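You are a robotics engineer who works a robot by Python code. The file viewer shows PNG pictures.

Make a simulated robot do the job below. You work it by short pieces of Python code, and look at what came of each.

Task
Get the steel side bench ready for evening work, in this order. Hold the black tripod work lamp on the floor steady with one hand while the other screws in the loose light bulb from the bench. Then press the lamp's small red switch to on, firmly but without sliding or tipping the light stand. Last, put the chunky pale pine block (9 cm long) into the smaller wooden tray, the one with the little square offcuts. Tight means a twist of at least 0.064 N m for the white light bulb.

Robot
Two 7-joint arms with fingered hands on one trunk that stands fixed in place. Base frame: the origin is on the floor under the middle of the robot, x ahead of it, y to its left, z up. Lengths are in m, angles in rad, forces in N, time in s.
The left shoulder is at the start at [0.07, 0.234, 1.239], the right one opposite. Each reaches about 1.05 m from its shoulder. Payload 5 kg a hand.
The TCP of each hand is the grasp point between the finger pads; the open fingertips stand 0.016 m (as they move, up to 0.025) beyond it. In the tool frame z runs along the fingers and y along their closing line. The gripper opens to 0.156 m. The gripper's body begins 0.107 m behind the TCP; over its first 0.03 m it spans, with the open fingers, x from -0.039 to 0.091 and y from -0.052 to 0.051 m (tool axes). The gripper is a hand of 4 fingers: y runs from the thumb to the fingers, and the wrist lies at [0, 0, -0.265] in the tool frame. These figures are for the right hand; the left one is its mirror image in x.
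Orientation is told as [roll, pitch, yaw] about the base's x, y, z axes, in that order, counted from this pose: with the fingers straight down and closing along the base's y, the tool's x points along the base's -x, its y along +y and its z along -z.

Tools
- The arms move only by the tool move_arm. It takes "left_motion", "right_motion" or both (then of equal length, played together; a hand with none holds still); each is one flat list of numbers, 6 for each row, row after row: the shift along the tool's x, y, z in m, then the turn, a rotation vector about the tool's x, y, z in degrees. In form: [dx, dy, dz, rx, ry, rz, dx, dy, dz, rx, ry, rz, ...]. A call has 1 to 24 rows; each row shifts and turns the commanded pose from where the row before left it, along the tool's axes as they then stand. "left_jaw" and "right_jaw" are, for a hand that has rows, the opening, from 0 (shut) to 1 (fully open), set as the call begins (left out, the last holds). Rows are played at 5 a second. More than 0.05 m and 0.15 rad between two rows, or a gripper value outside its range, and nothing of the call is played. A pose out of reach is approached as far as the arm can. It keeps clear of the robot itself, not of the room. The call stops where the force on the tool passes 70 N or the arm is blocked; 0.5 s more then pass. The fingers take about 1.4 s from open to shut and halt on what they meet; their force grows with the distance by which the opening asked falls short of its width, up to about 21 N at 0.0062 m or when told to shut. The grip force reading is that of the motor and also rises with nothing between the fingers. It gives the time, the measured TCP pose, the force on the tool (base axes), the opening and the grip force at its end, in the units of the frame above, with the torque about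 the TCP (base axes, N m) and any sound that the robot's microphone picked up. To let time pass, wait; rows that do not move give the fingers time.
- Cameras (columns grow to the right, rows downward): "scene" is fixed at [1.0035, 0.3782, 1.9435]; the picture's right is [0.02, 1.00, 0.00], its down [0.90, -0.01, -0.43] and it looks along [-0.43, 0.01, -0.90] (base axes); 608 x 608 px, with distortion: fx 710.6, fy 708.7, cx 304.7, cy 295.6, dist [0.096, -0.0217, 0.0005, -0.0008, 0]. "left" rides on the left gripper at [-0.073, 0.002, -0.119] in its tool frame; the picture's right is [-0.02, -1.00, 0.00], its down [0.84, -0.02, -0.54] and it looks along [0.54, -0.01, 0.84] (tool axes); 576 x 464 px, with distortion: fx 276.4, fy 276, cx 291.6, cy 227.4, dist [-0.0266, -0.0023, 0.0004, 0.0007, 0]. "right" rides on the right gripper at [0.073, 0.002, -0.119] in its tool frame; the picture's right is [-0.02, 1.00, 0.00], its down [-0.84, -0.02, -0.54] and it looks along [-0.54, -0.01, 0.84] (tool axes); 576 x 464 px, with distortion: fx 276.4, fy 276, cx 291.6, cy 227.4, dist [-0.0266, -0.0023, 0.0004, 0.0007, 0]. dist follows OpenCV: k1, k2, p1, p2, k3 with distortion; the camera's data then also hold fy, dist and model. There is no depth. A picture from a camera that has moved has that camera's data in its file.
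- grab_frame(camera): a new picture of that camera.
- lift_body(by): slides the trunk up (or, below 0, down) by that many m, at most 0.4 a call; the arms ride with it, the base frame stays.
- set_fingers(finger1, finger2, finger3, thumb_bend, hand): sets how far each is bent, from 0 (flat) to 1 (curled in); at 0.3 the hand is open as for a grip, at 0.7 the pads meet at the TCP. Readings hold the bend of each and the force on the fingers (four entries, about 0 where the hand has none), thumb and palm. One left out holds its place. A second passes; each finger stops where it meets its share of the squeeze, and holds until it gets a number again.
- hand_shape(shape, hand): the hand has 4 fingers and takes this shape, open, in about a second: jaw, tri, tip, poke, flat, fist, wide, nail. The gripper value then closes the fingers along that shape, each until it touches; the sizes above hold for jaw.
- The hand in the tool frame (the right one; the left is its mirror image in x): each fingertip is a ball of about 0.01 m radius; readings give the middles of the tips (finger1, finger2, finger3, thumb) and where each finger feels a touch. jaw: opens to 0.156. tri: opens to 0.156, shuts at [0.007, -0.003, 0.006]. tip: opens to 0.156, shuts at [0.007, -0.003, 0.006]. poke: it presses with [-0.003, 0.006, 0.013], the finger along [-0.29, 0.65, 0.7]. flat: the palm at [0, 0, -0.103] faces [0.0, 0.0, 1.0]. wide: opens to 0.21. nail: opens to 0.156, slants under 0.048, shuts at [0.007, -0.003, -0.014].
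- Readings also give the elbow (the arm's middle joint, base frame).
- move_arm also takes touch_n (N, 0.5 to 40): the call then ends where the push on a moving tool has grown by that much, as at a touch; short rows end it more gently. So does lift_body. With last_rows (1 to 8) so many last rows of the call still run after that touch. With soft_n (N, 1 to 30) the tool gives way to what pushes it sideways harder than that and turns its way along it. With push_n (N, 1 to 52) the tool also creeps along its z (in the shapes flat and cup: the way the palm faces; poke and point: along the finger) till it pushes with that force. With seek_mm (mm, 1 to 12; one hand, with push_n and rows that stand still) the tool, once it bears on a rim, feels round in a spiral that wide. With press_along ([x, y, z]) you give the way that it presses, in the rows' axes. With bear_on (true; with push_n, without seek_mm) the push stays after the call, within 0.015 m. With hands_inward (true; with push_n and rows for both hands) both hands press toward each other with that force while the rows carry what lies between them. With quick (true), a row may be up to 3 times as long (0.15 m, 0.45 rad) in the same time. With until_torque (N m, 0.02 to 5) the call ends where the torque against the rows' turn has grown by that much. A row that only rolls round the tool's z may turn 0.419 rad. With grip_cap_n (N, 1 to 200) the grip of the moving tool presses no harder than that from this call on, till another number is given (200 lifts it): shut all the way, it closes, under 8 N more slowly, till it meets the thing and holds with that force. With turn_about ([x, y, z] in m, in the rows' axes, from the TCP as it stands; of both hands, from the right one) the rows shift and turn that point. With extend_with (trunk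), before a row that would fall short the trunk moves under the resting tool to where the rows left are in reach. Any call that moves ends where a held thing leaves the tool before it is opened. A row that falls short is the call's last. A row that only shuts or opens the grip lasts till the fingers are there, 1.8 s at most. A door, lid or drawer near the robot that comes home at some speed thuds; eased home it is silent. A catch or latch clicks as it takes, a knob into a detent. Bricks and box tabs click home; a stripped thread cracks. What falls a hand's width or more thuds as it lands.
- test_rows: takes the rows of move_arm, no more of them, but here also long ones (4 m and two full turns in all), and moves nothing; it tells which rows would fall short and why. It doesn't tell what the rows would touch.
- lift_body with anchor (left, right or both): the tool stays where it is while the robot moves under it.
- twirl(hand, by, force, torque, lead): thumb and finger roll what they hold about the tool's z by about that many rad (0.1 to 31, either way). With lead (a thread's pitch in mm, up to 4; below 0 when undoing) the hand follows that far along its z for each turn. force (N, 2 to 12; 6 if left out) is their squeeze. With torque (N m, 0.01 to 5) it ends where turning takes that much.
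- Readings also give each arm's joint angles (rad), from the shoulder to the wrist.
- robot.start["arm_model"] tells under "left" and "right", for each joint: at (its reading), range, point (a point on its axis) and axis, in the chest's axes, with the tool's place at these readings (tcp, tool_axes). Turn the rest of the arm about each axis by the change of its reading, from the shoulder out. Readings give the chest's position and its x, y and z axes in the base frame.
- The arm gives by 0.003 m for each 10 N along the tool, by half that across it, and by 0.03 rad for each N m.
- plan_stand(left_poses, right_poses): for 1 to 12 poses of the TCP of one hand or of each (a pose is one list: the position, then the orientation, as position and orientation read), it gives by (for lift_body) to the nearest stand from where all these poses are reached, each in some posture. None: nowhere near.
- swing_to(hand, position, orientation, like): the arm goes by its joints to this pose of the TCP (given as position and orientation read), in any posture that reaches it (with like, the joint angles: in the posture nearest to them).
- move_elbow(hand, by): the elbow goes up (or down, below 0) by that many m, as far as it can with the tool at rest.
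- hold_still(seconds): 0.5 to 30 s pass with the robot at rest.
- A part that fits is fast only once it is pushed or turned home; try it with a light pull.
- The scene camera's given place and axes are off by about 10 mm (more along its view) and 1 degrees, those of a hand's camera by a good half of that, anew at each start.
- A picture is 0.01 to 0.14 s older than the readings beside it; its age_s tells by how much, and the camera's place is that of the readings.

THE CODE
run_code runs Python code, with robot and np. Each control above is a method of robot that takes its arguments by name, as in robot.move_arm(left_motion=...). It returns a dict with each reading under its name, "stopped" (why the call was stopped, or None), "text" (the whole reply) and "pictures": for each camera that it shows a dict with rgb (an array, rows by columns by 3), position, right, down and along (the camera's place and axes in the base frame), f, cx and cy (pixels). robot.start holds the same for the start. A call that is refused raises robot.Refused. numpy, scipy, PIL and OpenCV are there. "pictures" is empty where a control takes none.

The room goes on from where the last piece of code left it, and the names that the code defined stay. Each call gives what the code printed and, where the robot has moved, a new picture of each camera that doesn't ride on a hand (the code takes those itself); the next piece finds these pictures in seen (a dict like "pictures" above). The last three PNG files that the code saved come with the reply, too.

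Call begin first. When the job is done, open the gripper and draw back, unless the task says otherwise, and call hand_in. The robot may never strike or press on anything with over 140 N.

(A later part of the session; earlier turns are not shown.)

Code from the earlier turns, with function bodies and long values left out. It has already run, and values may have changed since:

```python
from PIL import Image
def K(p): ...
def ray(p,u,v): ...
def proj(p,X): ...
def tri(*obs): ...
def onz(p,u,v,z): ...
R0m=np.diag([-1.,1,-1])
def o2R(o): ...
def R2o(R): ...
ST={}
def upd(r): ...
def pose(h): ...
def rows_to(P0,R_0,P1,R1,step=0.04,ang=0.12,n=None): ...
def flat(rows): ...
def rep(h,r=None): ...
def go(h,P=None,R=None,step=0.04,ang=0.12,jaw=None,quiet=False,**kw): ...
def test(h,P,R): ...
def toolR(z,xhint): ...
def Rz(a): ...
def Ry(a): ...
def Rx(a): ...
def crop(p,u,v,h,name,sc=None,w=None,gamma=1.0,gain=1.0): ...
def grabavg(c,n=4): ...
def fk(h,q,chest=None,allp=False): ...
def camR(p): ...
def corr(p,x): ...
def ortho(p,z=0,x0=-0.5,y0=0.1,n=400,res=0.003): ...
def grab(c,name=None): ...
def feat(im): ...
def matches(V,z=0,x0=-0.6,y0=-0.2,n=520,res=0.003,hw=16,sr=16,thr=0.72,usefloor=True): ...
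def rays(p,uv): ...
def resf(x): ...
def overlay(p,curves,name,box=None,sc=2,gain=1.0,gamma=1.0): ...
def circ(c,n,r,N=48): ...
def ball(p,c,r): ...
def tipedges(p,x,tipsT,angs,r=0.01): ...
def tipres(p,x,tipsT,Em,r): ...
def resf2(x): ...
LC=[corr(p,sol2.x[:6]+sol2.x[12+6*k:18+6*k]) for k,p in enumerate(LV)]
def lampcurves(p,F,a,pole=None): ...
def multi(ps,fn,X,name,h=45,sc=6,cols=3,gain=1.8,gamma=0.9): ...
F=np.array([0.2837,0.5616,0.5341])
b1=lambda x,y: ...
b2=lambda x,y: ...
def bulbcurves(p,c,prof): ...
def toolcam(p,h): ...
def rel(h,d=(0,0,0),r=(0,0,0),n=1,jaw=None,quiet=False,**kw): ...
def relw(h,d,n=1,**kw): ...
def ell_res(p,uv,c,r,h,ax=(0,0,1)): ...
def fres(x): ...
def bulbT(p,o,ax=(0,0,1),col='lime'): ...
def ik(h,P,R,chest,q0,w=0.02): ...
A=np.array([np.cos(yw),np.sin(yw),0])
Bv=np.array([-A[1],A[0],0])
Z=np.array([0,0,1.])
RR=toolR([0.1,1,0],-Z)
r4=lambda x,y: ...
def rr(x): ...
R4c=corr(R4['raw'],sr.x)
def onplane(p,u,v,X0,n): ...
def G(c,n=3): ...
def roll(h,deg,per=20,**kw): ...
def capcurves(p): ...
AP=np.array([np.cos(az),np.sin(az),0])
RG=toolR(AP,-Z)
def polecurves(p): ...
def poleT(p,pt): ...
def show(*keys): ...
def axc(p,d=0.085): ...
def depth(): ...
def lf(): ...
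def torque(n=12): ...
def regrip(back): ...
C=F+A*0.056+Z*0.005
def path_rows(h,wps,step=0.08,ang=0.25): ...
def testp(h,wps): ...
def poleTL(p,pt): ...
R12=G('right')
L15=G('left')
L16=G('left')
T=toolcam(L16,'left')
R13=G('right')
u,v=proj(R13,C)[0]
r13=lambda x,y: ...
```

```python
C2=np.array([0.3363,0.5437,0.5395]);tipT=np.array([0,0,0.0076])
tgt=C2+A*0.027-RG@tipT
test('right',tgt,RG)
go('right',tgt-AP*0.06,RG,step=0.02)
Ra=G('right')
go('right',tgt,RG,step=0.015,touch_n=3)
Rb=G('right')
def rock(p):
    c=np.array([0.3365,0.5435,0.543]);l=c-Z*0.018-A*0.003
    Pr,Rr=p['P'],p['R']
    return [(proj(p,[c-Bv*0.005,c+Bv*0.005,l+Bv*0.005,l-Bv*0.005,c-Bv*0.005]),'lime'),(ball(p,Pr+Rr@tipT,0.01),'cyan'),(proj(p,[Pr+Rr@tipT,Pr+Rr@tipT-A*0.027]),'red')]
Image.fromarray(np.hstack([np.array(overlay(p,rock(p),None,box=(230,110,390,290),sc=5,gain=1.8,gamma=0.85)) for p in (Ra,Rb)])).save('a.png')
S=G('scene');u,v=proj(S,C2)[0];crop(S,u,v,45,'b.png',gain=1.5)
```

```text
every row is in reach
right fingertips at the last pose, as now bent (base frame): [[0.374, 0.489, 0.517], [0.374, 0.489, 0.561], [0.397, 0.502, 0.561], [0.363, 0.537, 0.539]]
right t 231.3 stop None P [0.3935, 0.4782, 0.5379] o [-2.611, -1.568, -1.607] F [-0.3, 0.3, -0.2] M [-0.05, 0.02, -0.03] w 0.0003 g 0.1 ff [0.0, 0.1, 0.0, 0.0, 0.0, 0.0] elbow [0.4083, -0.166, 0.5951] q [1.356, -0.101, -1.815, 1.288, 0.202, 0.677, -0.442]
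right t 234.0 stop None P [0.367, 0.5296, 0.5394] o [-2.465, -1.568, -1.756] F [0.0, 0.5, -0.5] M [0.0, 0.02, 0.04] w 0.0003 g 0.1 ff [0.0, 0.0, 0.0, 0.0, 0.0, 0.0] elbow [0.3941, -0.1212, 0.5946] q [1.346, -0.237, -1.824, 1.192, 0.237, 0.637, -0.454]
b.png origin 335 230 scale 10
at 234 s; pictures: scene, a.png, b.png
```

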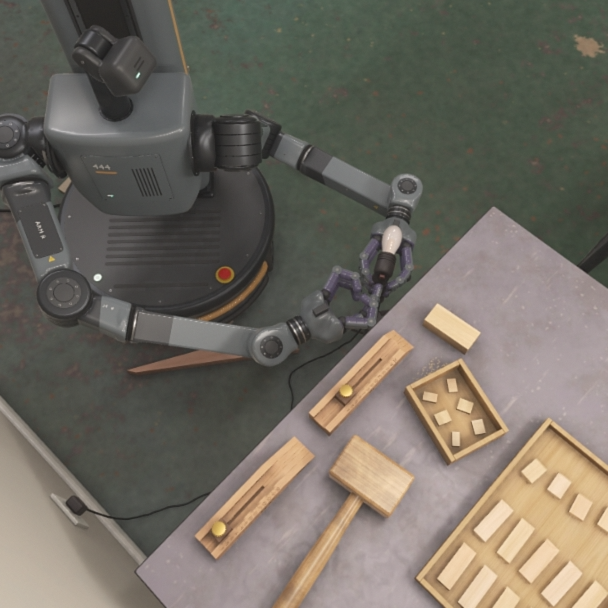

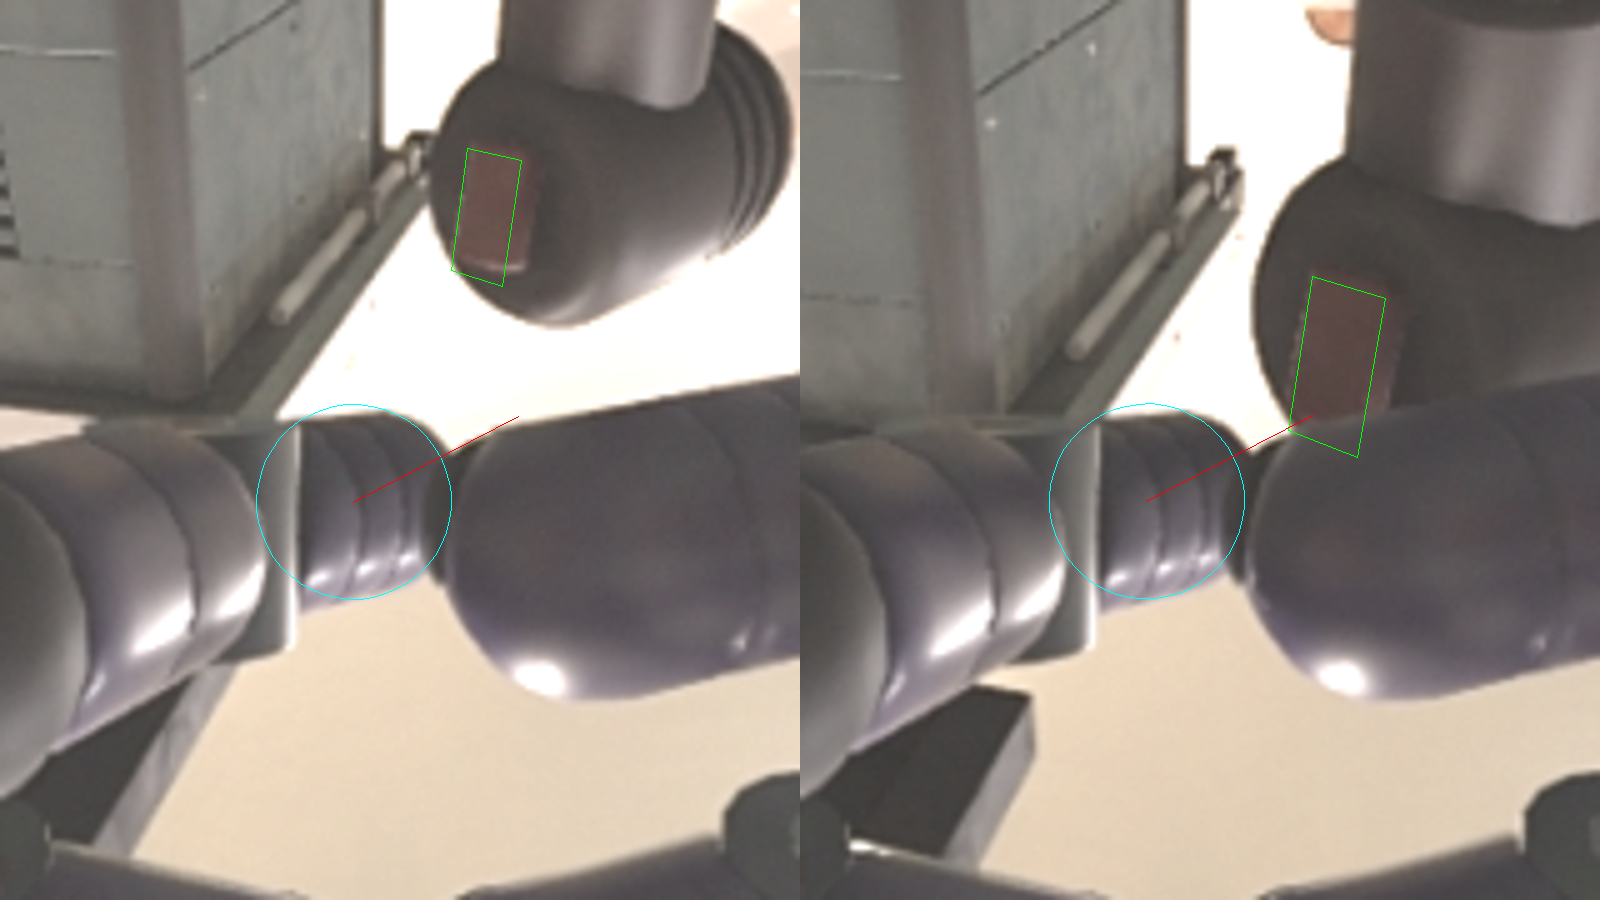

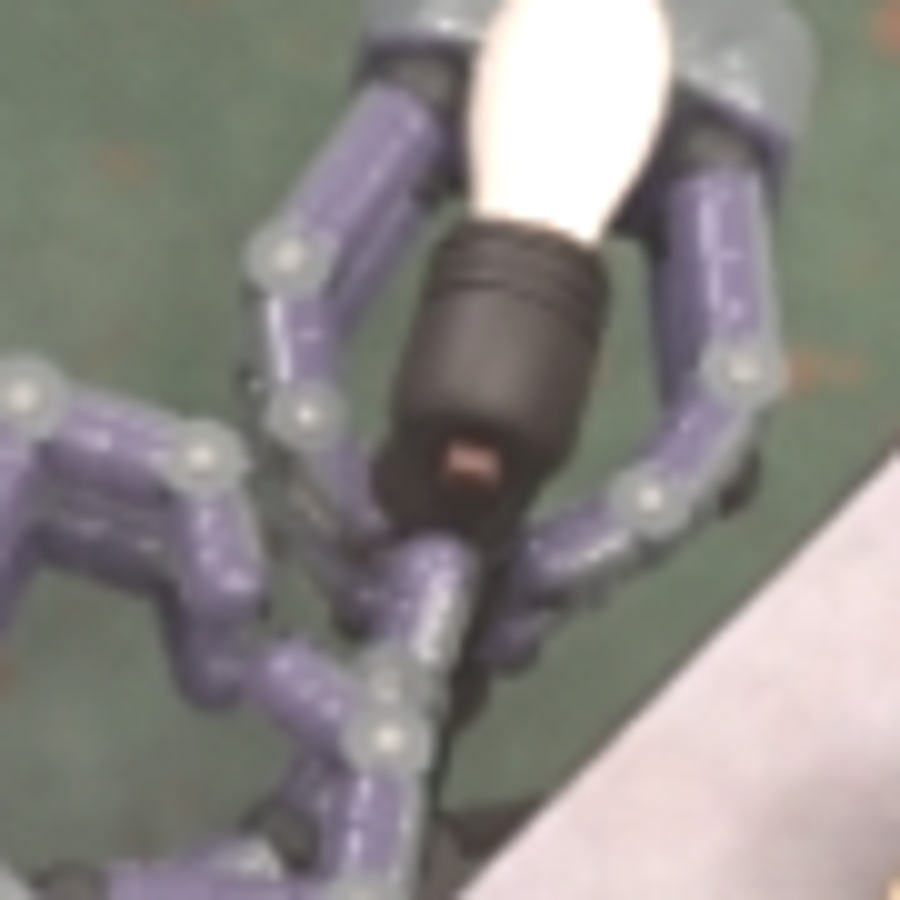

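```python
def sounds(r): return [l for l in r['text'].split('\n') if l.split(':')[0].startswith(('sound','heard','micro')) or 'click' in l or 'thud' in l]
def rs(r=None):
    P,R=pose('right');tip=P+R@np.array(ST['right_fingertips'][3])
    print('  gap',round(float((tip-C2)@A-0.01),4),'tip',tip,'FA',round(float(np.array(ST['right_ft_force'])@A),1),ST['right_ft_force'],'ff',ST['right_finger forces'],'left F',ST['left_ft_force'],ST['stopped'],sounds(r) if r else '')
r=relw('right',-Z*0.0015+Bv*0.001-A*0.01,n=2,touch_n=2,quiet=True);rs(r)
r=relw('right',-A*0.012,n=12,touch_n=2,quiet=True);rs(r);show('right_touch')
Rc=G('right');overlay(Rc,rock(Rc),'a.png',box=(230,110,390,290),sc=5,gain=1.8,gamma=0.85)
```

```text
gap 0.0088 tip [0.3551 0.5409 0.5384] FA -0.5 [-0.5, 0.0, -0.3] ff [0.1, 0.1, 0.0, 0.1, 0.0, 0.0] left F [0.4, -1.3, 3.7] None []
  gap 0.0008 tip [0.3471 0.5422 0.5388] FA 1.0 [1.1, 0.2, -0.8] ff [0.1, 0.0, 0.0, 0.0, 1.2, 0.1] left F [0.6, -0.7, 3.8] None []
    right_touch: [-, -, -, [-0.002, 0.0047, 0.0118]]
at 238 s; pictures: scene, a.png
```

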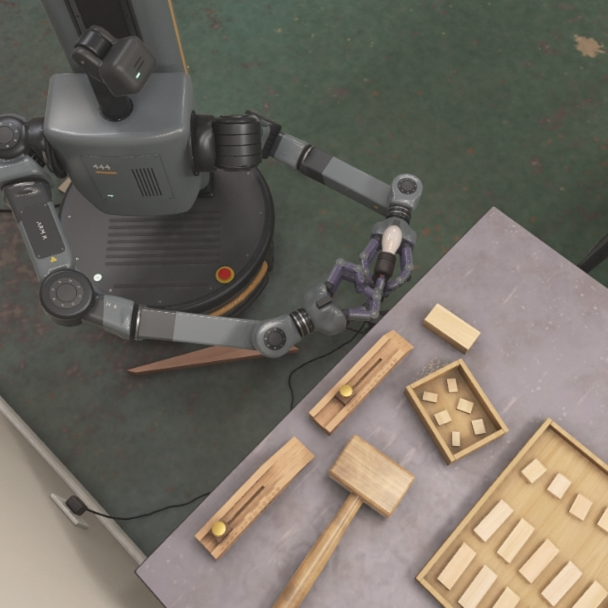

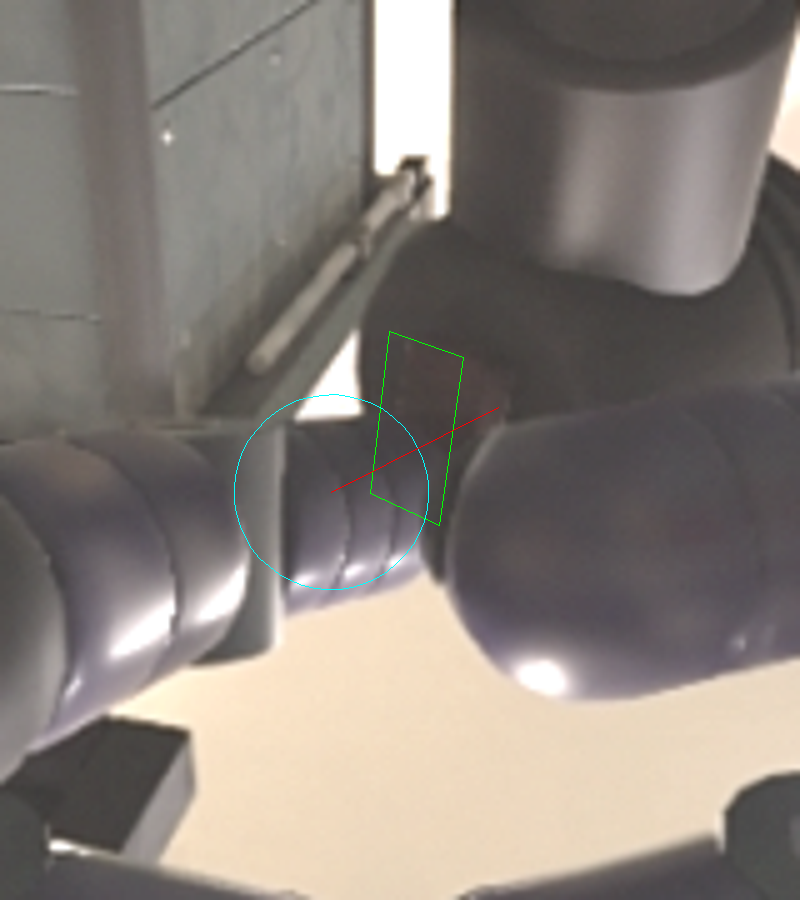

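```python
def bulbval():
    s=grab('scene');return s['rgb'][234:246,389:397].reshape(-1,3).mean(0).round()
print(bulbval())
for k in range(10):
    r=relw('right',-A*0.0007,quiet=True);rs(r);b=bulbval();print('     bulb',b)
    extra=[l for l in r['text'].split('\n') if not l.startswith(('left','right','time','chest','trunk'))]
    if extra: print(extra)
    if extra or max(r['right_finger forces'])>7.5 or b.min()>235: break
```

```text
[219. 203. 191.]
  gap -0.002 tip [0.3444 0.5428 0.5388] FA 1.9 [2.0, -0.1, 0.1] ff [0.0, 0.0, 0.0, 0.0, 1.8, 0.0] left F [0.5, -0.5, 3.8] None []
     bulb [219. 203. 191.]
  gap -0.0036 tip [0.3428 0.5432 0.5388] FA 3.1 [3.3, 0.2, 0.9] ff [0.0, 0.0, 0.0, 0.1, 2.9, 0.1] left F [1.6, -0.3, 4.0] None []
     bulb [219. 203. 191.]
  gap -0.0022 tip [0.3437 0.5413 0.5387] FA 2.2 [2.5, 0.8, 0.6] ff [0.0, 0.0, 0.0, 0.0, 2.4, 0.1] left F [0.3, -0.9, 4.6] None []
     bulb [219. 203. 191.]
  gap -0.0042 tip [0.3417 0.5414 0.5388] FA 3.2 [3.6, 0.7, 2.3] ff [0.0, 0.0, 0.1, 0.0, 3.4, 0.0] left F [0.0, -0.6, 3.4] None ['heard: click']
     bulb [255. 255. 255.]
['heard: click']
at 241 s; pictures: scene
```

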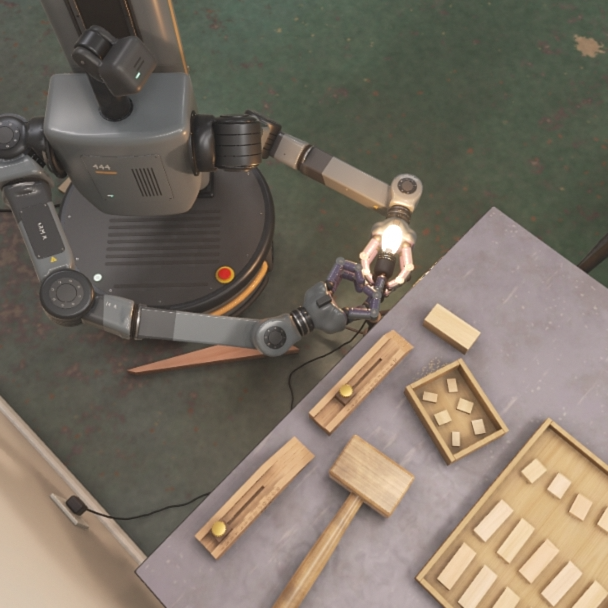

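```python
r=relw('right',A*0.025,n=4,quiet=True);rs(r);print(bulbval())
r=relw('right',-AP*0.11,n=4);print(sounds(r))
Rd=G('right');overlay(Rd,[],'a.png',box=(230,80,420,230),sc=5,gain=1.8,gamma=0.85)
rel('left',[0.0007,0,0],quiet=True);torque(2)
rel('left',jaw=0.0,n=3,grip_cap_n=6,quiet=True)
rel('left',jaw=0.5,n=6)
rel('left',[0,0,-0.17],n=8,touch_n=4)
L17=G('left');overlay(L17,polecurves(L17),'b.png',box=(170,0,430,330),sc=3)
print(bulbval())
```

```text
gap 0.0192 tip [0.3643 0.5352 0.5398] FA 0.4 [0.6, 0.6, 0.0] ff [0.0, 0.0, 0.0, 0.1, 0.0, 0.0] left F [0.7, -1.3, 3.9] None []
[255. 255. 255.]
right t 243.3 stop None P [0.4208, 0.4343, 0.538] o [-0.911, -1.569, 2.968] F [-0.6, 0.3, -0.4] M [0.01, 0.02, 0.04] w 0.0003 g 0.0 ff [0.1, 0.0, 0.0, 0.0, 0.1, 0.1] elbow [0.416, -0.2079, 0.599] q [1.377, 0.012, -1.82, 1.36, 0.199, 0.716, -0.442]
[]
   Mtool [-0.055  0.043 -0.071] +- [0.011 0.016 0.003] Ftool [1.16 0.71 0.05] right F [ 0.16  0.06 -0.02] M [ 0.   -0.02  0.01] d -0.0224
left t 248.7 stop None P [0.3044, 0.5529, 0.4231] o [0.796, 1.571, -2.643] F [-0.3, 0.4, 0.3] M [0.01, -0.01, 0.0] w 0.0779 g 0.1 ff [0.0, 0.0, 0.0, 0.0, 0.0, 0.0] elbow [-0.1531, 0.2599, 0.4036] q [-0.735, -0.012, 1.107, 1.901, -0.92, 1.314, -0.052]
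left t 255.9 stop None P [0.1413, 0.602, 0.4221] o [0.821, 1.571, -2.614] F [-0.3, -0.2, 0.4] M [0.0, -0.01, 0.0] w 0.0779 g 0.1 ff [0.0, 0.0, 0.0, 0.0, 0.1, 0.1] elbow [-0.1935, 0.2588, 0.4435] q [-0.876, -0.009, 1.29, 1.669, -0.737, 1.614, -0.155]
[255. 255. 255.]
at 256 s; pictures: scene, a.png, b.png
```

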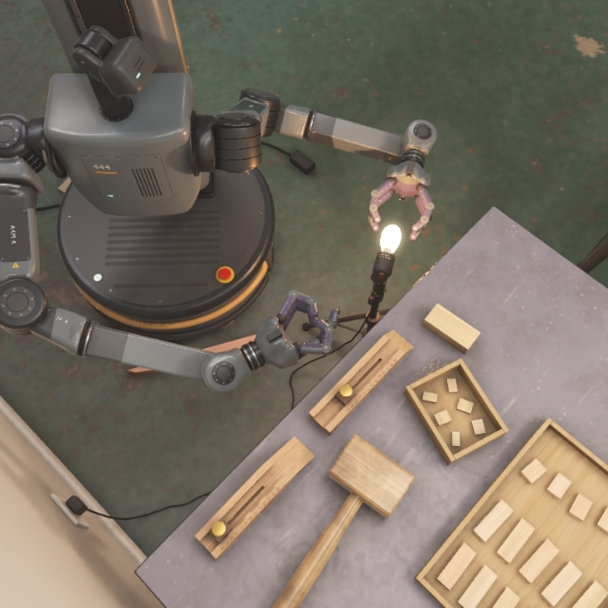

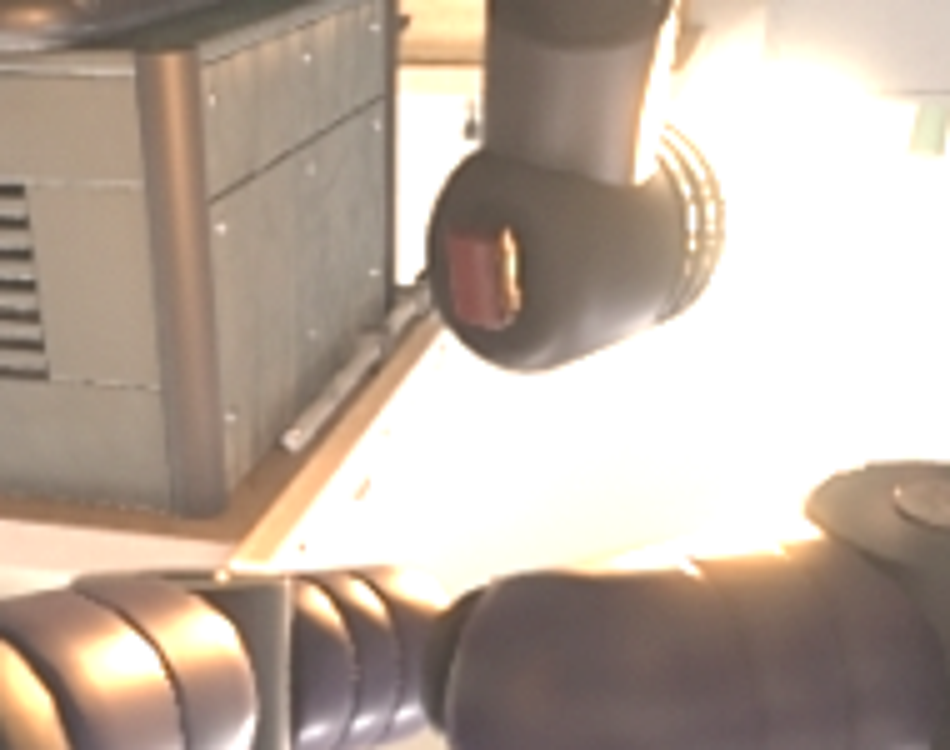

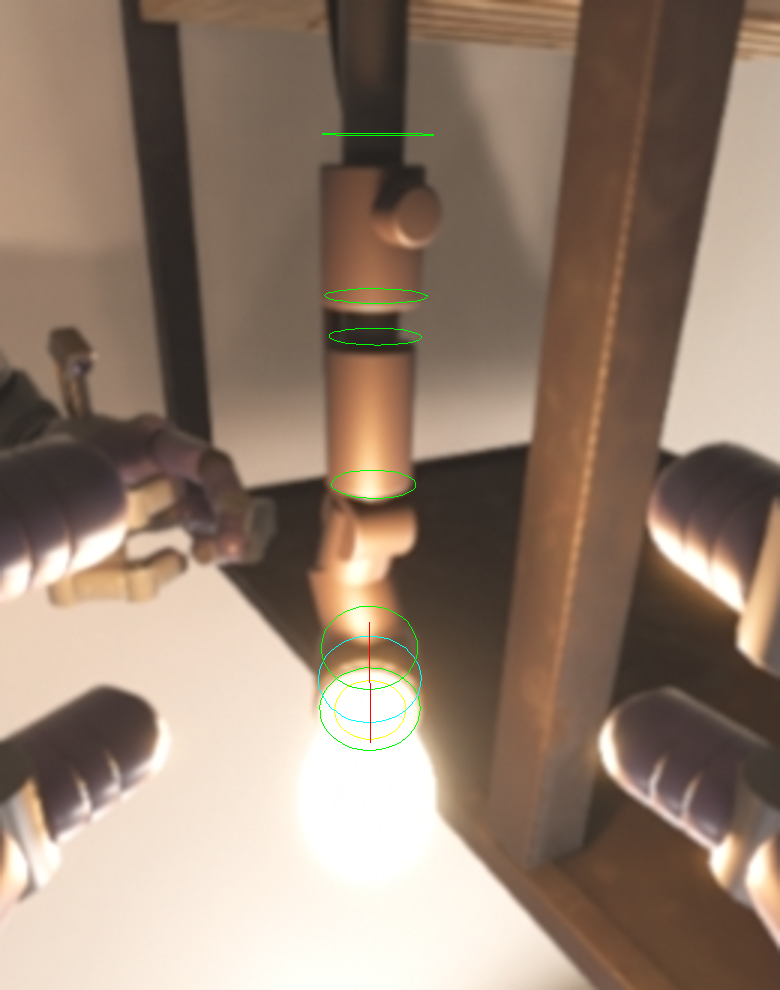

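```python
rel('left',[0,0,-0.03],n=2)
go('right',[0.33,0.33,0.52],RR,step=0.03)
upd(robot.hand_shape(shape='jaw',hand='right'))
upd(robot.lift_body(by=0.3));rep('left');rep('right')
if not ST['stopped']:
    upd(robot.lift_body(by=0.26));rep('left');rep('right')
print(ST['chest position'])
```

```text
left t 256.8 stop None P [0.1142, 0.6111, 0.4217] o [1.251, 1.571, -2.184] F [0.3, 0.4, -0.6] M [0.02, -0.02, -0.02] w 0.0779 g 0.0 ff [0.1, 0.0, 0.0, 0.0, 0.0, 0.0] elbow [-0.1976, 0.264, 0.4503] q [-0.899, 0.007, 1.312, 1.606, -0.71, 1.669, -0.175]
right t 258.3 stop None P [0.3308, 0.3289, 0.5214] o [0.967, -1.566, 0.501] F [-0.1, 0.2, -0.5] M [-0.02, -0.01, 0.0] w 0.0003 g 0.0 ff [0.0, 0.1, 0.1, 0.0, 0.1, 0.0] elbow [0.2851, -0.3498, 0.4206] q [0.705, 0.429, -1.541, 2.206, -0.176, -0.279, -0.679]
left t 263.4 stop None P [0.1124, 0.6123, 0.722] o [0.323, 1.572, -3.115] F [0.7, 0.7, -0.1] M [-0.02, 0.02, 0.02] w 0.0779 g 0.1 ff [0.0, 0.0, 0.1, 0.0, 0.0, 0.0] elbow [-0.1962, 0.2683, 0.7482] q [-0.89, 0.007, 1.319, 1.604, -0.719, 1.674, -0.169]
right t 263.4 stop None P [0.3298, 0.3298, 0.8209] o [1.423, -1.565, 0.051] F [0.4, 0.0, 0.9] M [0.0, -0.01, -0.03] w 0.1549 g 0.1 ff [0.0, 0.0, 0.0, 0.0, 0.0, 0.0] elbow [0.2873, -0.3493, 0.7181] q [0.705, 0.429, -1.543, 2.201, -0.182, -0.272, -0.672]
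left t 267.1 stop None P [0.1137, 0.6118, 0.9815] o [0.505, 1.57, -2.933] F [-0.6, -0.9, -0.2] M [0.0, -0.01, -0.03] w 0.0779 g 0.1 ff [0.1, 0.1, 0.0, 0.0, 0.0, 0.0] elbow [-0.1946, 0.2657, 1.0082] q [-0.887, 0.007, 1.319, 1.602, -0.721, 1.674, -0.171]
right t 267.1 stop None P [0.3299, 0.3307, 1.0809] o [1.428, -1.567, 0.042] F [0.7, 0.0, 0.9] M [0.0, 0.01, -0.02] w 0.1549 g 0.1 ff [0.0, 0.1, 0.0, 0.0, 0.0, 0.0] elbow [0.2845, -0.3511, 0.9838] q [0.702, 0.429, -1.541, 2.199, -0.182, -0.271, -0.677]
[-0.0009, 0.0008, 1.2355]
at 267 s; pictures: scene
```

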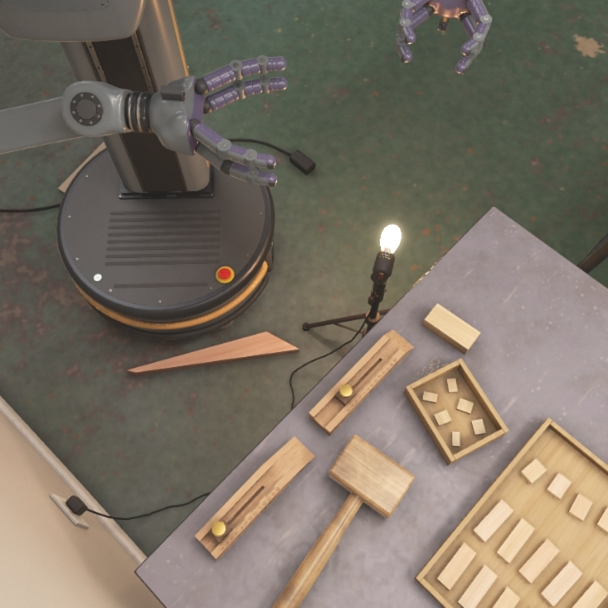

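```python
RD=Rz(180)@R0m
testp('left',[([0.30,0.64,0.97],RD),([0.50,0.63,0.93],RD)])
go('left',[0.30,0.64,0.97],RD,jaw=0.8)
go('left',[0.50,0.63,0.93],RD)
K1=G('left');overlay(K1,[],'a.png',sc=2)
go('left',[0.66,0.63,0.90],RD)
K2=G('left');overlay(K2,[],'b.png',sc=2)
S1=G('scene');crop(S1,455,385,90,'c.png',w=70,sc=6)
```

```text
10 every row is in reach
left fingertips at the last pose, as now bent (base frame): [[0.477, 0.582, 0.926], [0.521, 0.582, 0.926], [0.522, 0.679, 0.926], [0.478, 0.679, 0.926]]
left t 270.4 stop None P [0.2995, 0.6399, 0.9707] o [0.002, -0.003, 3.139] F [-0.6, 0.2, -0.6] M [0.01, 0.02, -0.01] w 0.1217 g 0.1 ff [0.2, 0.0, 0.1, 0.0, 0.1, 0.1] elbow [-0.0948, 0.5234, 1.1185] q [-0.991, 0.878, 1.316, 1.883, -1.859, 1.874, 1.192]
left t 272.0 stop None P [0.4997, 0.6305, 0.932] o [-0.003, -0.001, 3.14] F [0.1, 0.4, 0.4] M [-0.01, 0.01, 0.02] w 0.1217 g 0.1 ff [0.1, 0.0, 0.0, 0.0, 0.0, 0.0] elbow [0.0768, 0.5907, 1.2079] q [-0.773, 1.47, 0.759, 1.452, -1.644, 1.545, 1.382]
left t 273.4 stop None P [0.6589, 0.6275, 0.9013] o [0.002, 0.001, 3.14] F [-0.1, -1.0, 0.7] M [0.0, -0.01, 0.01] w 0.1218 g 0.1 ff [0.0, 0.1, 0.1, 0.1, 0.0, 0.1] elbow [0.2688, 0.5173, 1.303] q [-1.121, 2.166, 0.417, 0.881, -0.841, 1.196, 1.182]
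c.png origin 385 295 scale 6
at 273 s; pictures: scene, a.png, b.png, c.png
```

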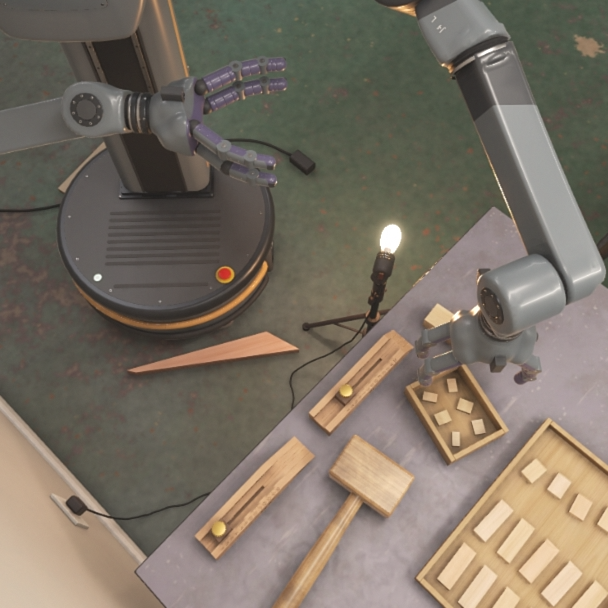

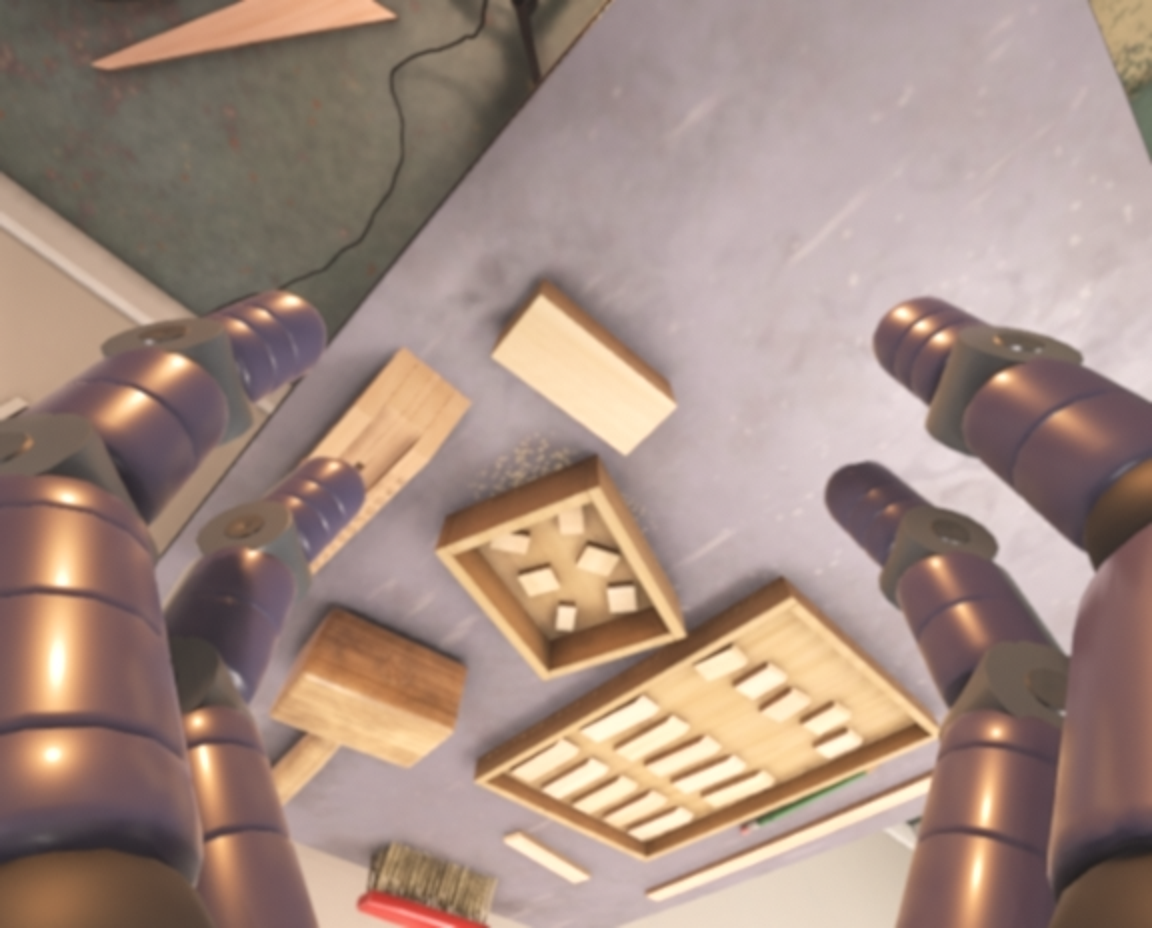

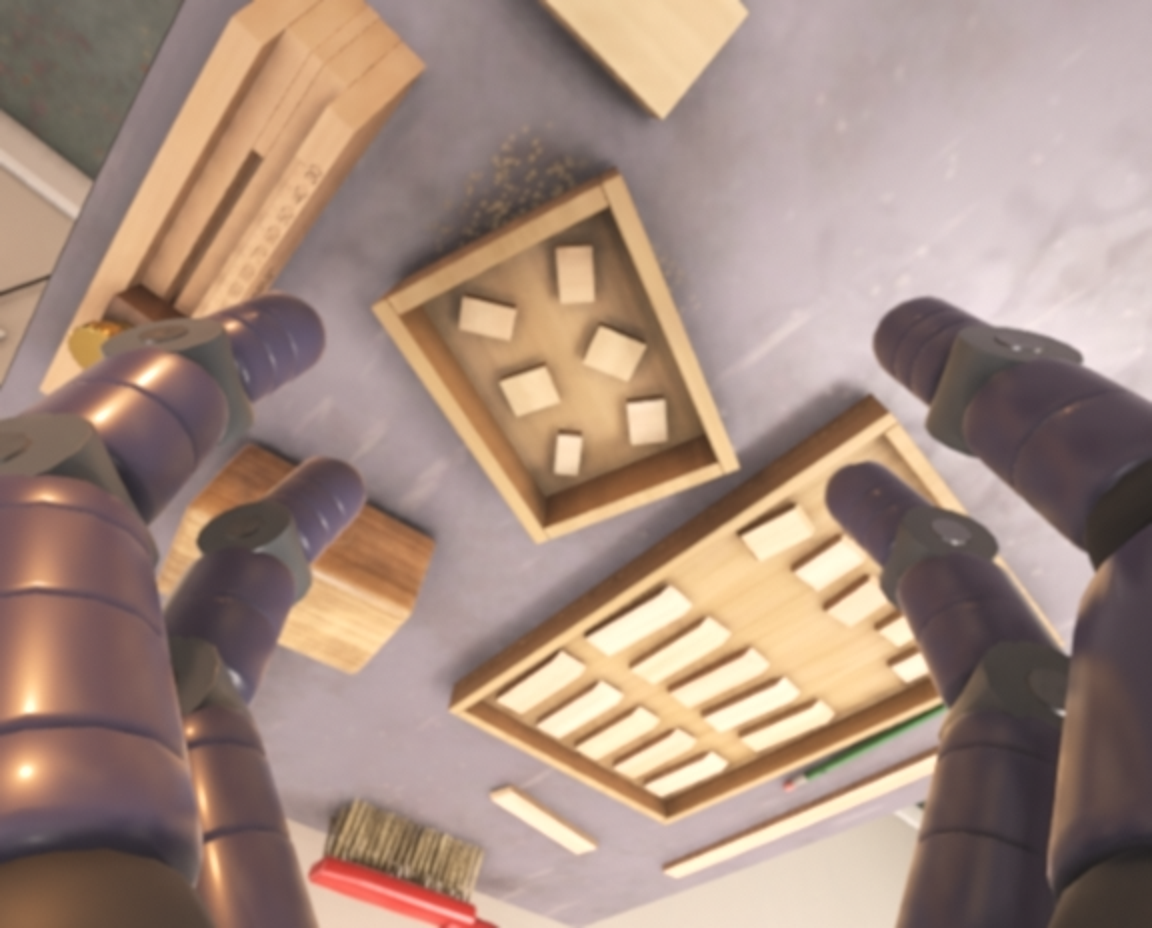

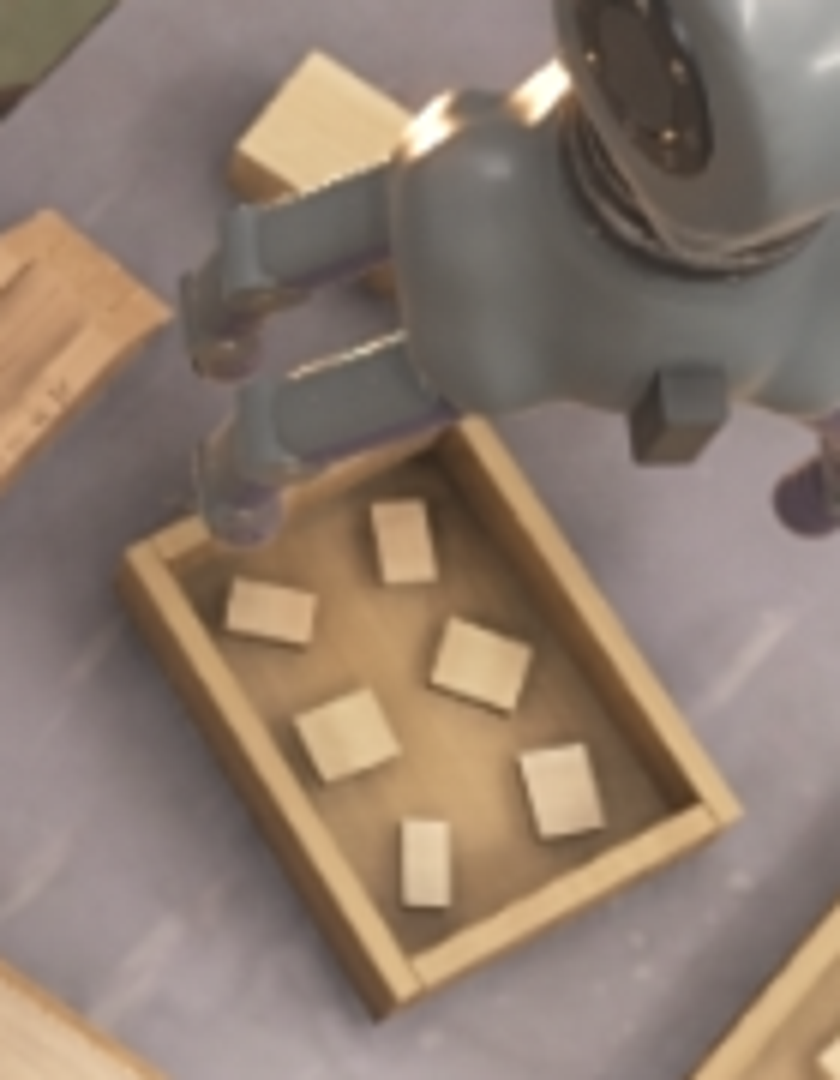

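```python
k1=lambda x,y:(K1,x/2-.5,y/2-.5);k2=lambda x,y:(K2,x/2-.5,y/2-.5);l2=lambda x,y:(LC[2],x/2-.5,y/2-.5);s1=lambda x,y:(S1,385+x/6-.5,295+y/6-.5)
BC=[]
for o in ((k1(541,291),l2(605,275)),(k1(492,356),l2(645,231)),(k1(626,455),l2(540,132),k2(662,119)),(k1(677,405),l2(500,185),k2(748,13))):
    X,e=tri(*o);BC.append(X);print('block',X,e)
BC=np.array(BC);print([np.linalg.norm(BC[i]-BC[(i+1)%4]) for i in range(4)])
TCn=[]
for o in ((k1(437,553),k2(373,308),s1(127,552)),(k1(599,486),k2(620,177)),(k1(687,636),k2(740,467),s1(742,815)),(k1(546,679),k2(540,543),s1(397,1005))):
    X,e=tri(*o);TCn.append(X);print('tray',X,e)
TCn=np.array(TCn);print([np.linalg.norm(TCn[i]-TCn[(i+1)%4]) for i in range(4)])
for o in ((k2(487,318),s1(271,610),k1(511,544)),(k2(575,275),s1(404,541)),(k2(614,354),s1(481,665),k1(597,561)),(k2(529,391),s1(348,735),k1(538,583)),(k2(647,422),s1(562,791),k1(622,600)),(k2(567,454),s1(426,863),k1(565,618))):
    print('offcut',*tri(*o))
print('floor corner',tri(k2(545,498),k1(551,642)),tri(k2(707,434),s1(672,790)))
```

```text
block [0.5076 0.6083 0.7826] [0.0006, 0.0006]
block [0.5386 0.5828 0.787 ] [0.001, 0.001]
block [0.5962 0.6517 0.7876] [0.0009, 0.001, 0.0003]
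block [0.5657 0.6777 0.7867] [0.0002, 0.0004, 0.0004]
[np.float64(0.040357302173902626), np.float64(0.08975686063662726), np.float64(0.04008876575687426), np.float64(0.09058311343432582)]
tray [0.6641 0.5402 0.7923] [0.0003, 0.0022, 0.0019]
tray [0.6141 0.6377 0.7919] [0.0003, 0.0003]
tray [0.7418 0.7009 0.7906] [0.0007, 0.0007, 0.0004]
tray [0.7909 0.6022 0.7904] [0.0003, 0.0005, 0.0003]
[np.float64(0.10963741746706278), np.float64(0.1424220652305762), np.float64(0.11024675722689554), np.float64(0.1411584644838885)]
offcut [0.6757 0.5823 0.7705] [0.0021, 0.0018, 0.0006]
offcut [0.6562 0.6221 0.7677] [0.0016, 0.0016]
offcut [0.6929 0.6395 0.7685] [0.0011, 0.0014, 0.0007]
offcut [0.7121 0.5993 0.7701] [0.0018, 0.0023, 0.0009]
offcut [0.7292 0.6575 0.7694] [0.0012, 0.0011, 0.0007]
offcut [0.7483 0.6172 0.7696] [0.0013, 0.0018, 0.0007]
floor corner (array([0.7771, 0.6045, 0.7683]), [0.001, 0.001]) (array([0.7313, 0.6866, 0.7756]), [0.0003, 0.0003])
at 273 s; pictures: none, as the robot has not moved
```

```python
BCc=BC.mean(0);l=(BC[2]-BC[1]+BC[3]-BC[0]);azb=np.degrees(np.arctan2(l[1],l[0]))
TCc=TCn.mean(0);l=(TCn[2]-TCn[1]+TCn[3]-TCn[0]);azt=np.degrees(np.arctan2(l[1],l[0]));print(BCc,azb,TCc,azt)
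upd(robot.lift_body(by=-0.12,anchor='left'));rep('left');print(ST['chest position'],ST['right_position'])
RB=Rz(180+azb)@R0m;RT=Rz(180+azt)@R0m
testp('left',[([*BCc[:2],0.85],RB),([*BCc[:2],0.785],RB),([*BCc[:2],0.87],RB),([*TCc[:2],0.87],RT),([*TCc[:2],0.795],RT)])
go('left',[*BCc[:2],0.845],RB,jaw=0.4,step=0.025)
def boxT(p,zt,L=0.045,W=0.02):
    return [(proj(p,[[-L,-W,zt],[L,-W,zt],[L,W,zt],[-L,W,zt],[-L,-W,zt]]),'lime')]+[(ball(p,t,0.01),'cyan') for t in ST['left_fingertips']]
K3=G('left');T=toolcam(K3,'left');overlay(T,boxT(T,ST['left_position'][2]-0.787),'a.png',box=(150,50,450,330),sc=3,gamma=1.5)
```

```text
[0.552  0.6302 0.786 ] 50.092106952072264 [0.7027 0.6203 0.7913] 26.211896877945932
left t 275.8 stop None P [0.6591, 0.6278, 0.901] o [0.0, 0.006, 3.142] F [-0.4, 0.4, 0.1] M [0.01, 0.01, 0.01] w 0.1218 g 0.0 ff [0.1, 0.1, 0.0, 0.0, 0.0, 0.1] elbow [0.254, 0.5176, 1.2244] q [-0.89, 2.173, 0.377, 0.892, -0.897, 1.375, 1.197]
[-0.001, 0.0013, 1.1178] [0.3289, 0.3293, 0.9623]
10 every row is in reach
left fingertips at the last pose, as now bent (base frame): [[0.715, 0.547, 0.789], [0.754, 0.567, 0.789], [0.69, 0.695, 0.789], [0.651, 0.676, 0.789]]
left t 277.9 stop None P [0.5545, 0.6323, 0.8447] o [0.002, -0.001, -2.268] F [-0.3, -0.8, 0.0] M [0.0, 0.0, 0.01] w 0.063 g 0.1 ff [0.1, 0.0, 0.0, 0.0, 0.0, 0.0] elbow [0.144, 0.5675, 1.2074] q [-0.414, 1.899, 0.051, 1.297, -1.162, 1.302, 2.192]
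at 278 s; pictures: scene, a.png
```

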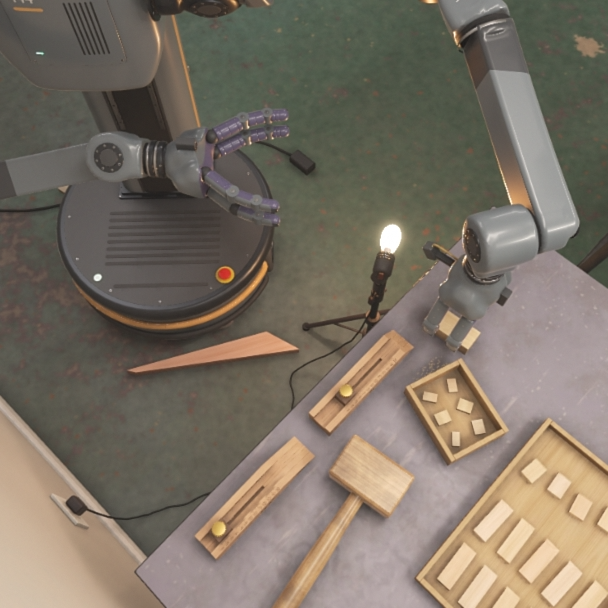

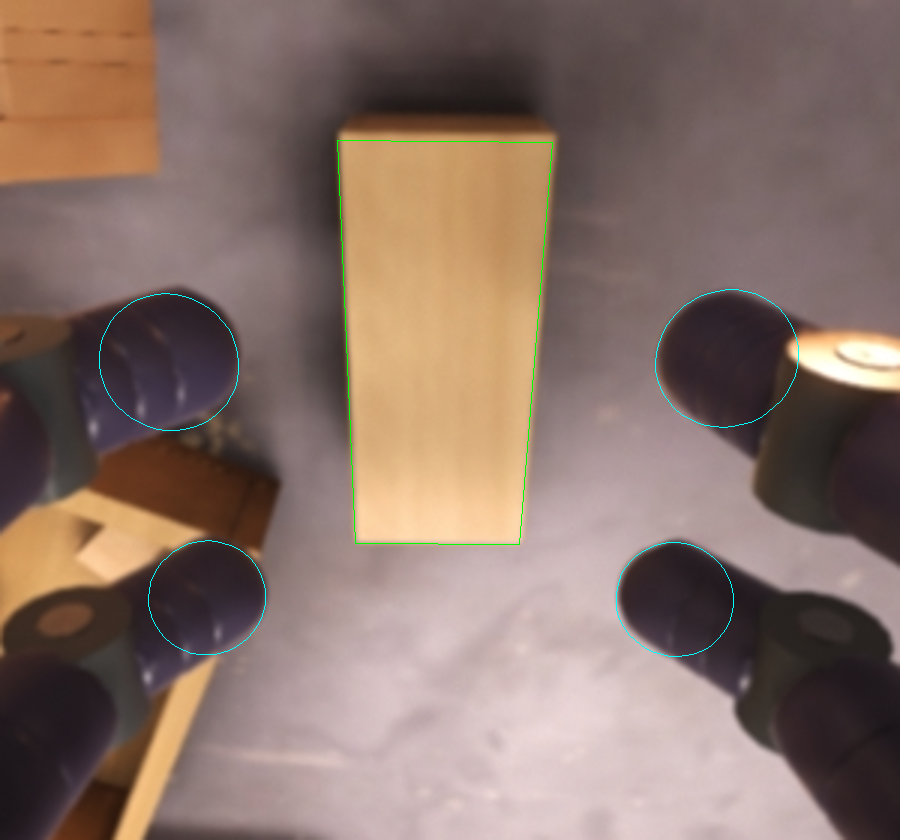

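```python
rel('left',[-0.001,0,0.0595],n=5,touch_n=3)
if not ST['stopped']:
    rel('left',jaw=0.0,n=4,grip_cap_n=7);rel('left',jaw=0.0,n=2,grip_cap_n=10);show('left_touch','left_fingertips')
    zgrip=ST['left_position'][2]
    r=rel('left',[0,0,-0.075],n=6);print(sounds(r))
K4=G('left');T=toolcam(K4,'left');overlay(T,boxT(T,-0.002),'a.png',box=(150,50,450,330),sc=3,gamma=1.5)
```

```text
left t 280.7 stop None P [0.5502, 0.631, 0.7844] o [0.002, -0.001, -2.266] F [0.3, 0.4, 0.3] M [0.0, -0.02, 0.0] w 0.063 g 0.0 ff [0.0, 0.0, 0.1, 0.1, 0.0, 0.0] elbow [0.1554, 0.5666, 1.1934] q [-0.552, 1.892, 0.07, 1.295, -1.14, 1.187, 2.187]
left t 282.6 stop None P [0.55, 0.6309, 0.7843] o [0.002, -0.001, -2.266] F [-0.1, 0.0, -0.7] M [0.04, -0.01, -0.03] w 0.0363 g 6.7 ff [6.8, 5.2, 5.5, 0.1, 6.5, 0.0] elbow [0.1581, 0.5669, 1.1949] q [-0.55, 1.89, 0.07, 1.295, -1.14, 1.187, 2.187]
left t 283.1 stop None P [0.55, 0.6309, 0.7844] o [0.002, -0.001, -2.266] F [0.2, -0.8, -0.2] M [0.01, -0.05, -0.03] w 0.0362 g 9.7 ff [8.7, 8.3, 8.2, 0.0, 8.9, 0.0] elbow [0.1574, 0.5649, 1.1967] q [-0.55, 1.89, 0.07, 1.295, -1.14, 1.185, 2.187]
    left_fingertips: [[-0.0224, 0.0271, 0.0069], [0.0223, 0.0272, 0.0056], [0.0215, -0.0262, 0.0061], [-0.0226, -0.0269, 0.0058]]
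    left_touch: [[-0.0221, 0.02, 0.0056], [0.0222, 0.0209, 0.0066], [0.0223, -0.0187, 0.0052], [-0.0224, -0.0204, 0.0059]]
left t 284.7 stop None P [0.5501, 0.63, 0.8619] o [0.004, 0.0, -2.266] F [-0.3, -0.3, 0.0] M [-0.02, -0.02, -0.01] w 0.0359 g 10.1 ff [8.8, 8.3, 8.0, 0.0, 9.3, 0.1] elbow [0.1341, 0.567, 1.2128] q [-0.344, 1.897, 0.019, 1.311, -1.173, 1.337, 2.199]
[]
at 285 s; pictures: scene, a.png
```

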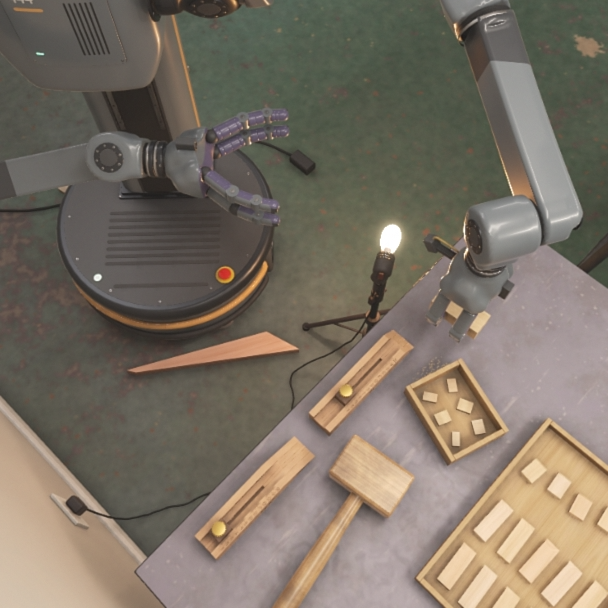

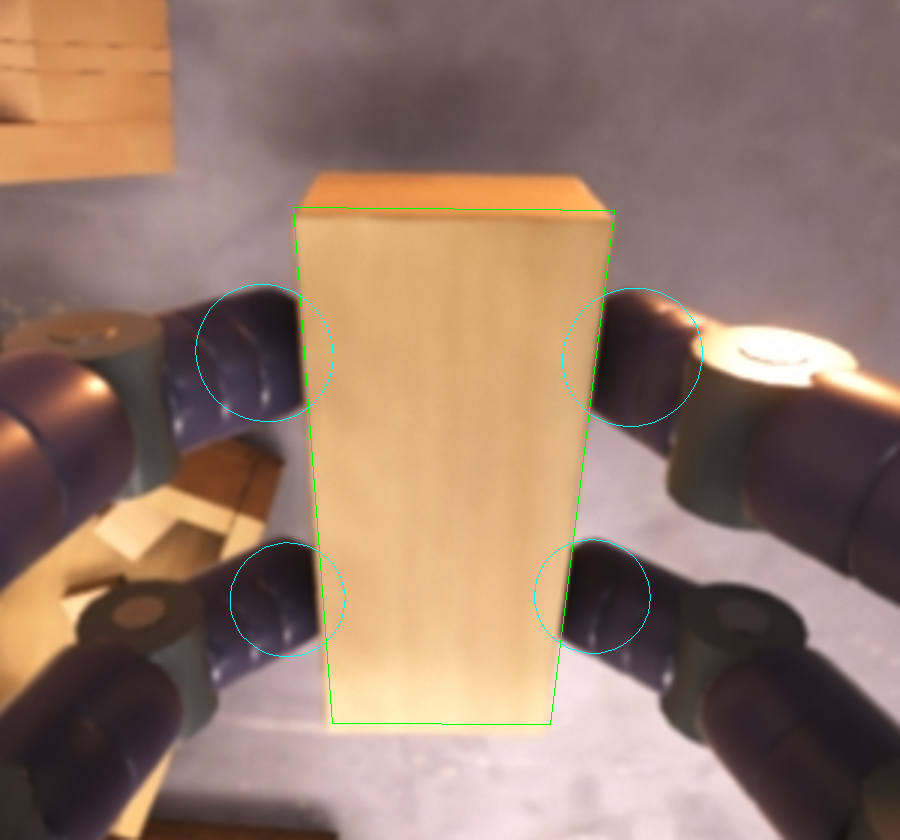

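```python
go('left',[*TCc[:2],0.86],RT,step=0.02,ang=0.08)
go('left',[*TCc[:2],0.835],RT,step=0.01,touch_n=3)
K5=G('left');T=toolcam(K5,'left');zt=ST['left_position'][2]-0.7913
overlay(T,boxT(T,zt,0.071,0.055)+boxT(T,zt,0.063,0.047)[:1]+[(proj(K5,np.r_[TCn,TCn[:1]]),'red')],'a.png',box=(130,20,470,350),sc=3,gamma=1.3)
```

```text
left t 286.7 stop None P [0.7035, 0.6201, 0.8577] o [-0.006, -0.003, -2.682] F [0.2, 0.7, -0.6] M [0.05, 0.01, -0.02] w 0.0357 g 9.7 ff [8.7, 8.4, 7.9, 0.1, 9.0, 0.1] elbow [0.3053, 0.4826, 1.1962] q [-1.129, 2.314, 0.384, 0.677, -0.71, 1.347, 1.592]
left t 288.1 stop None P [0.7021, 0.6214, 0.8352] o [0.005, 0.002, -2.68] F [-0.2, 0.1, 0.0] M [0.02, 0.0, 0.0] w 0.0357 g 10.4 ff [8.8, 8.3, 7.8, 0.0, 9.1, 0.1] elbow [0.3058, 0.4893, 1.1851] q [-1.159, 2.304, 0.387, 0.689, -0.695, 1.304, 1.588]
at 288 s; pictures: scene, a.png
```

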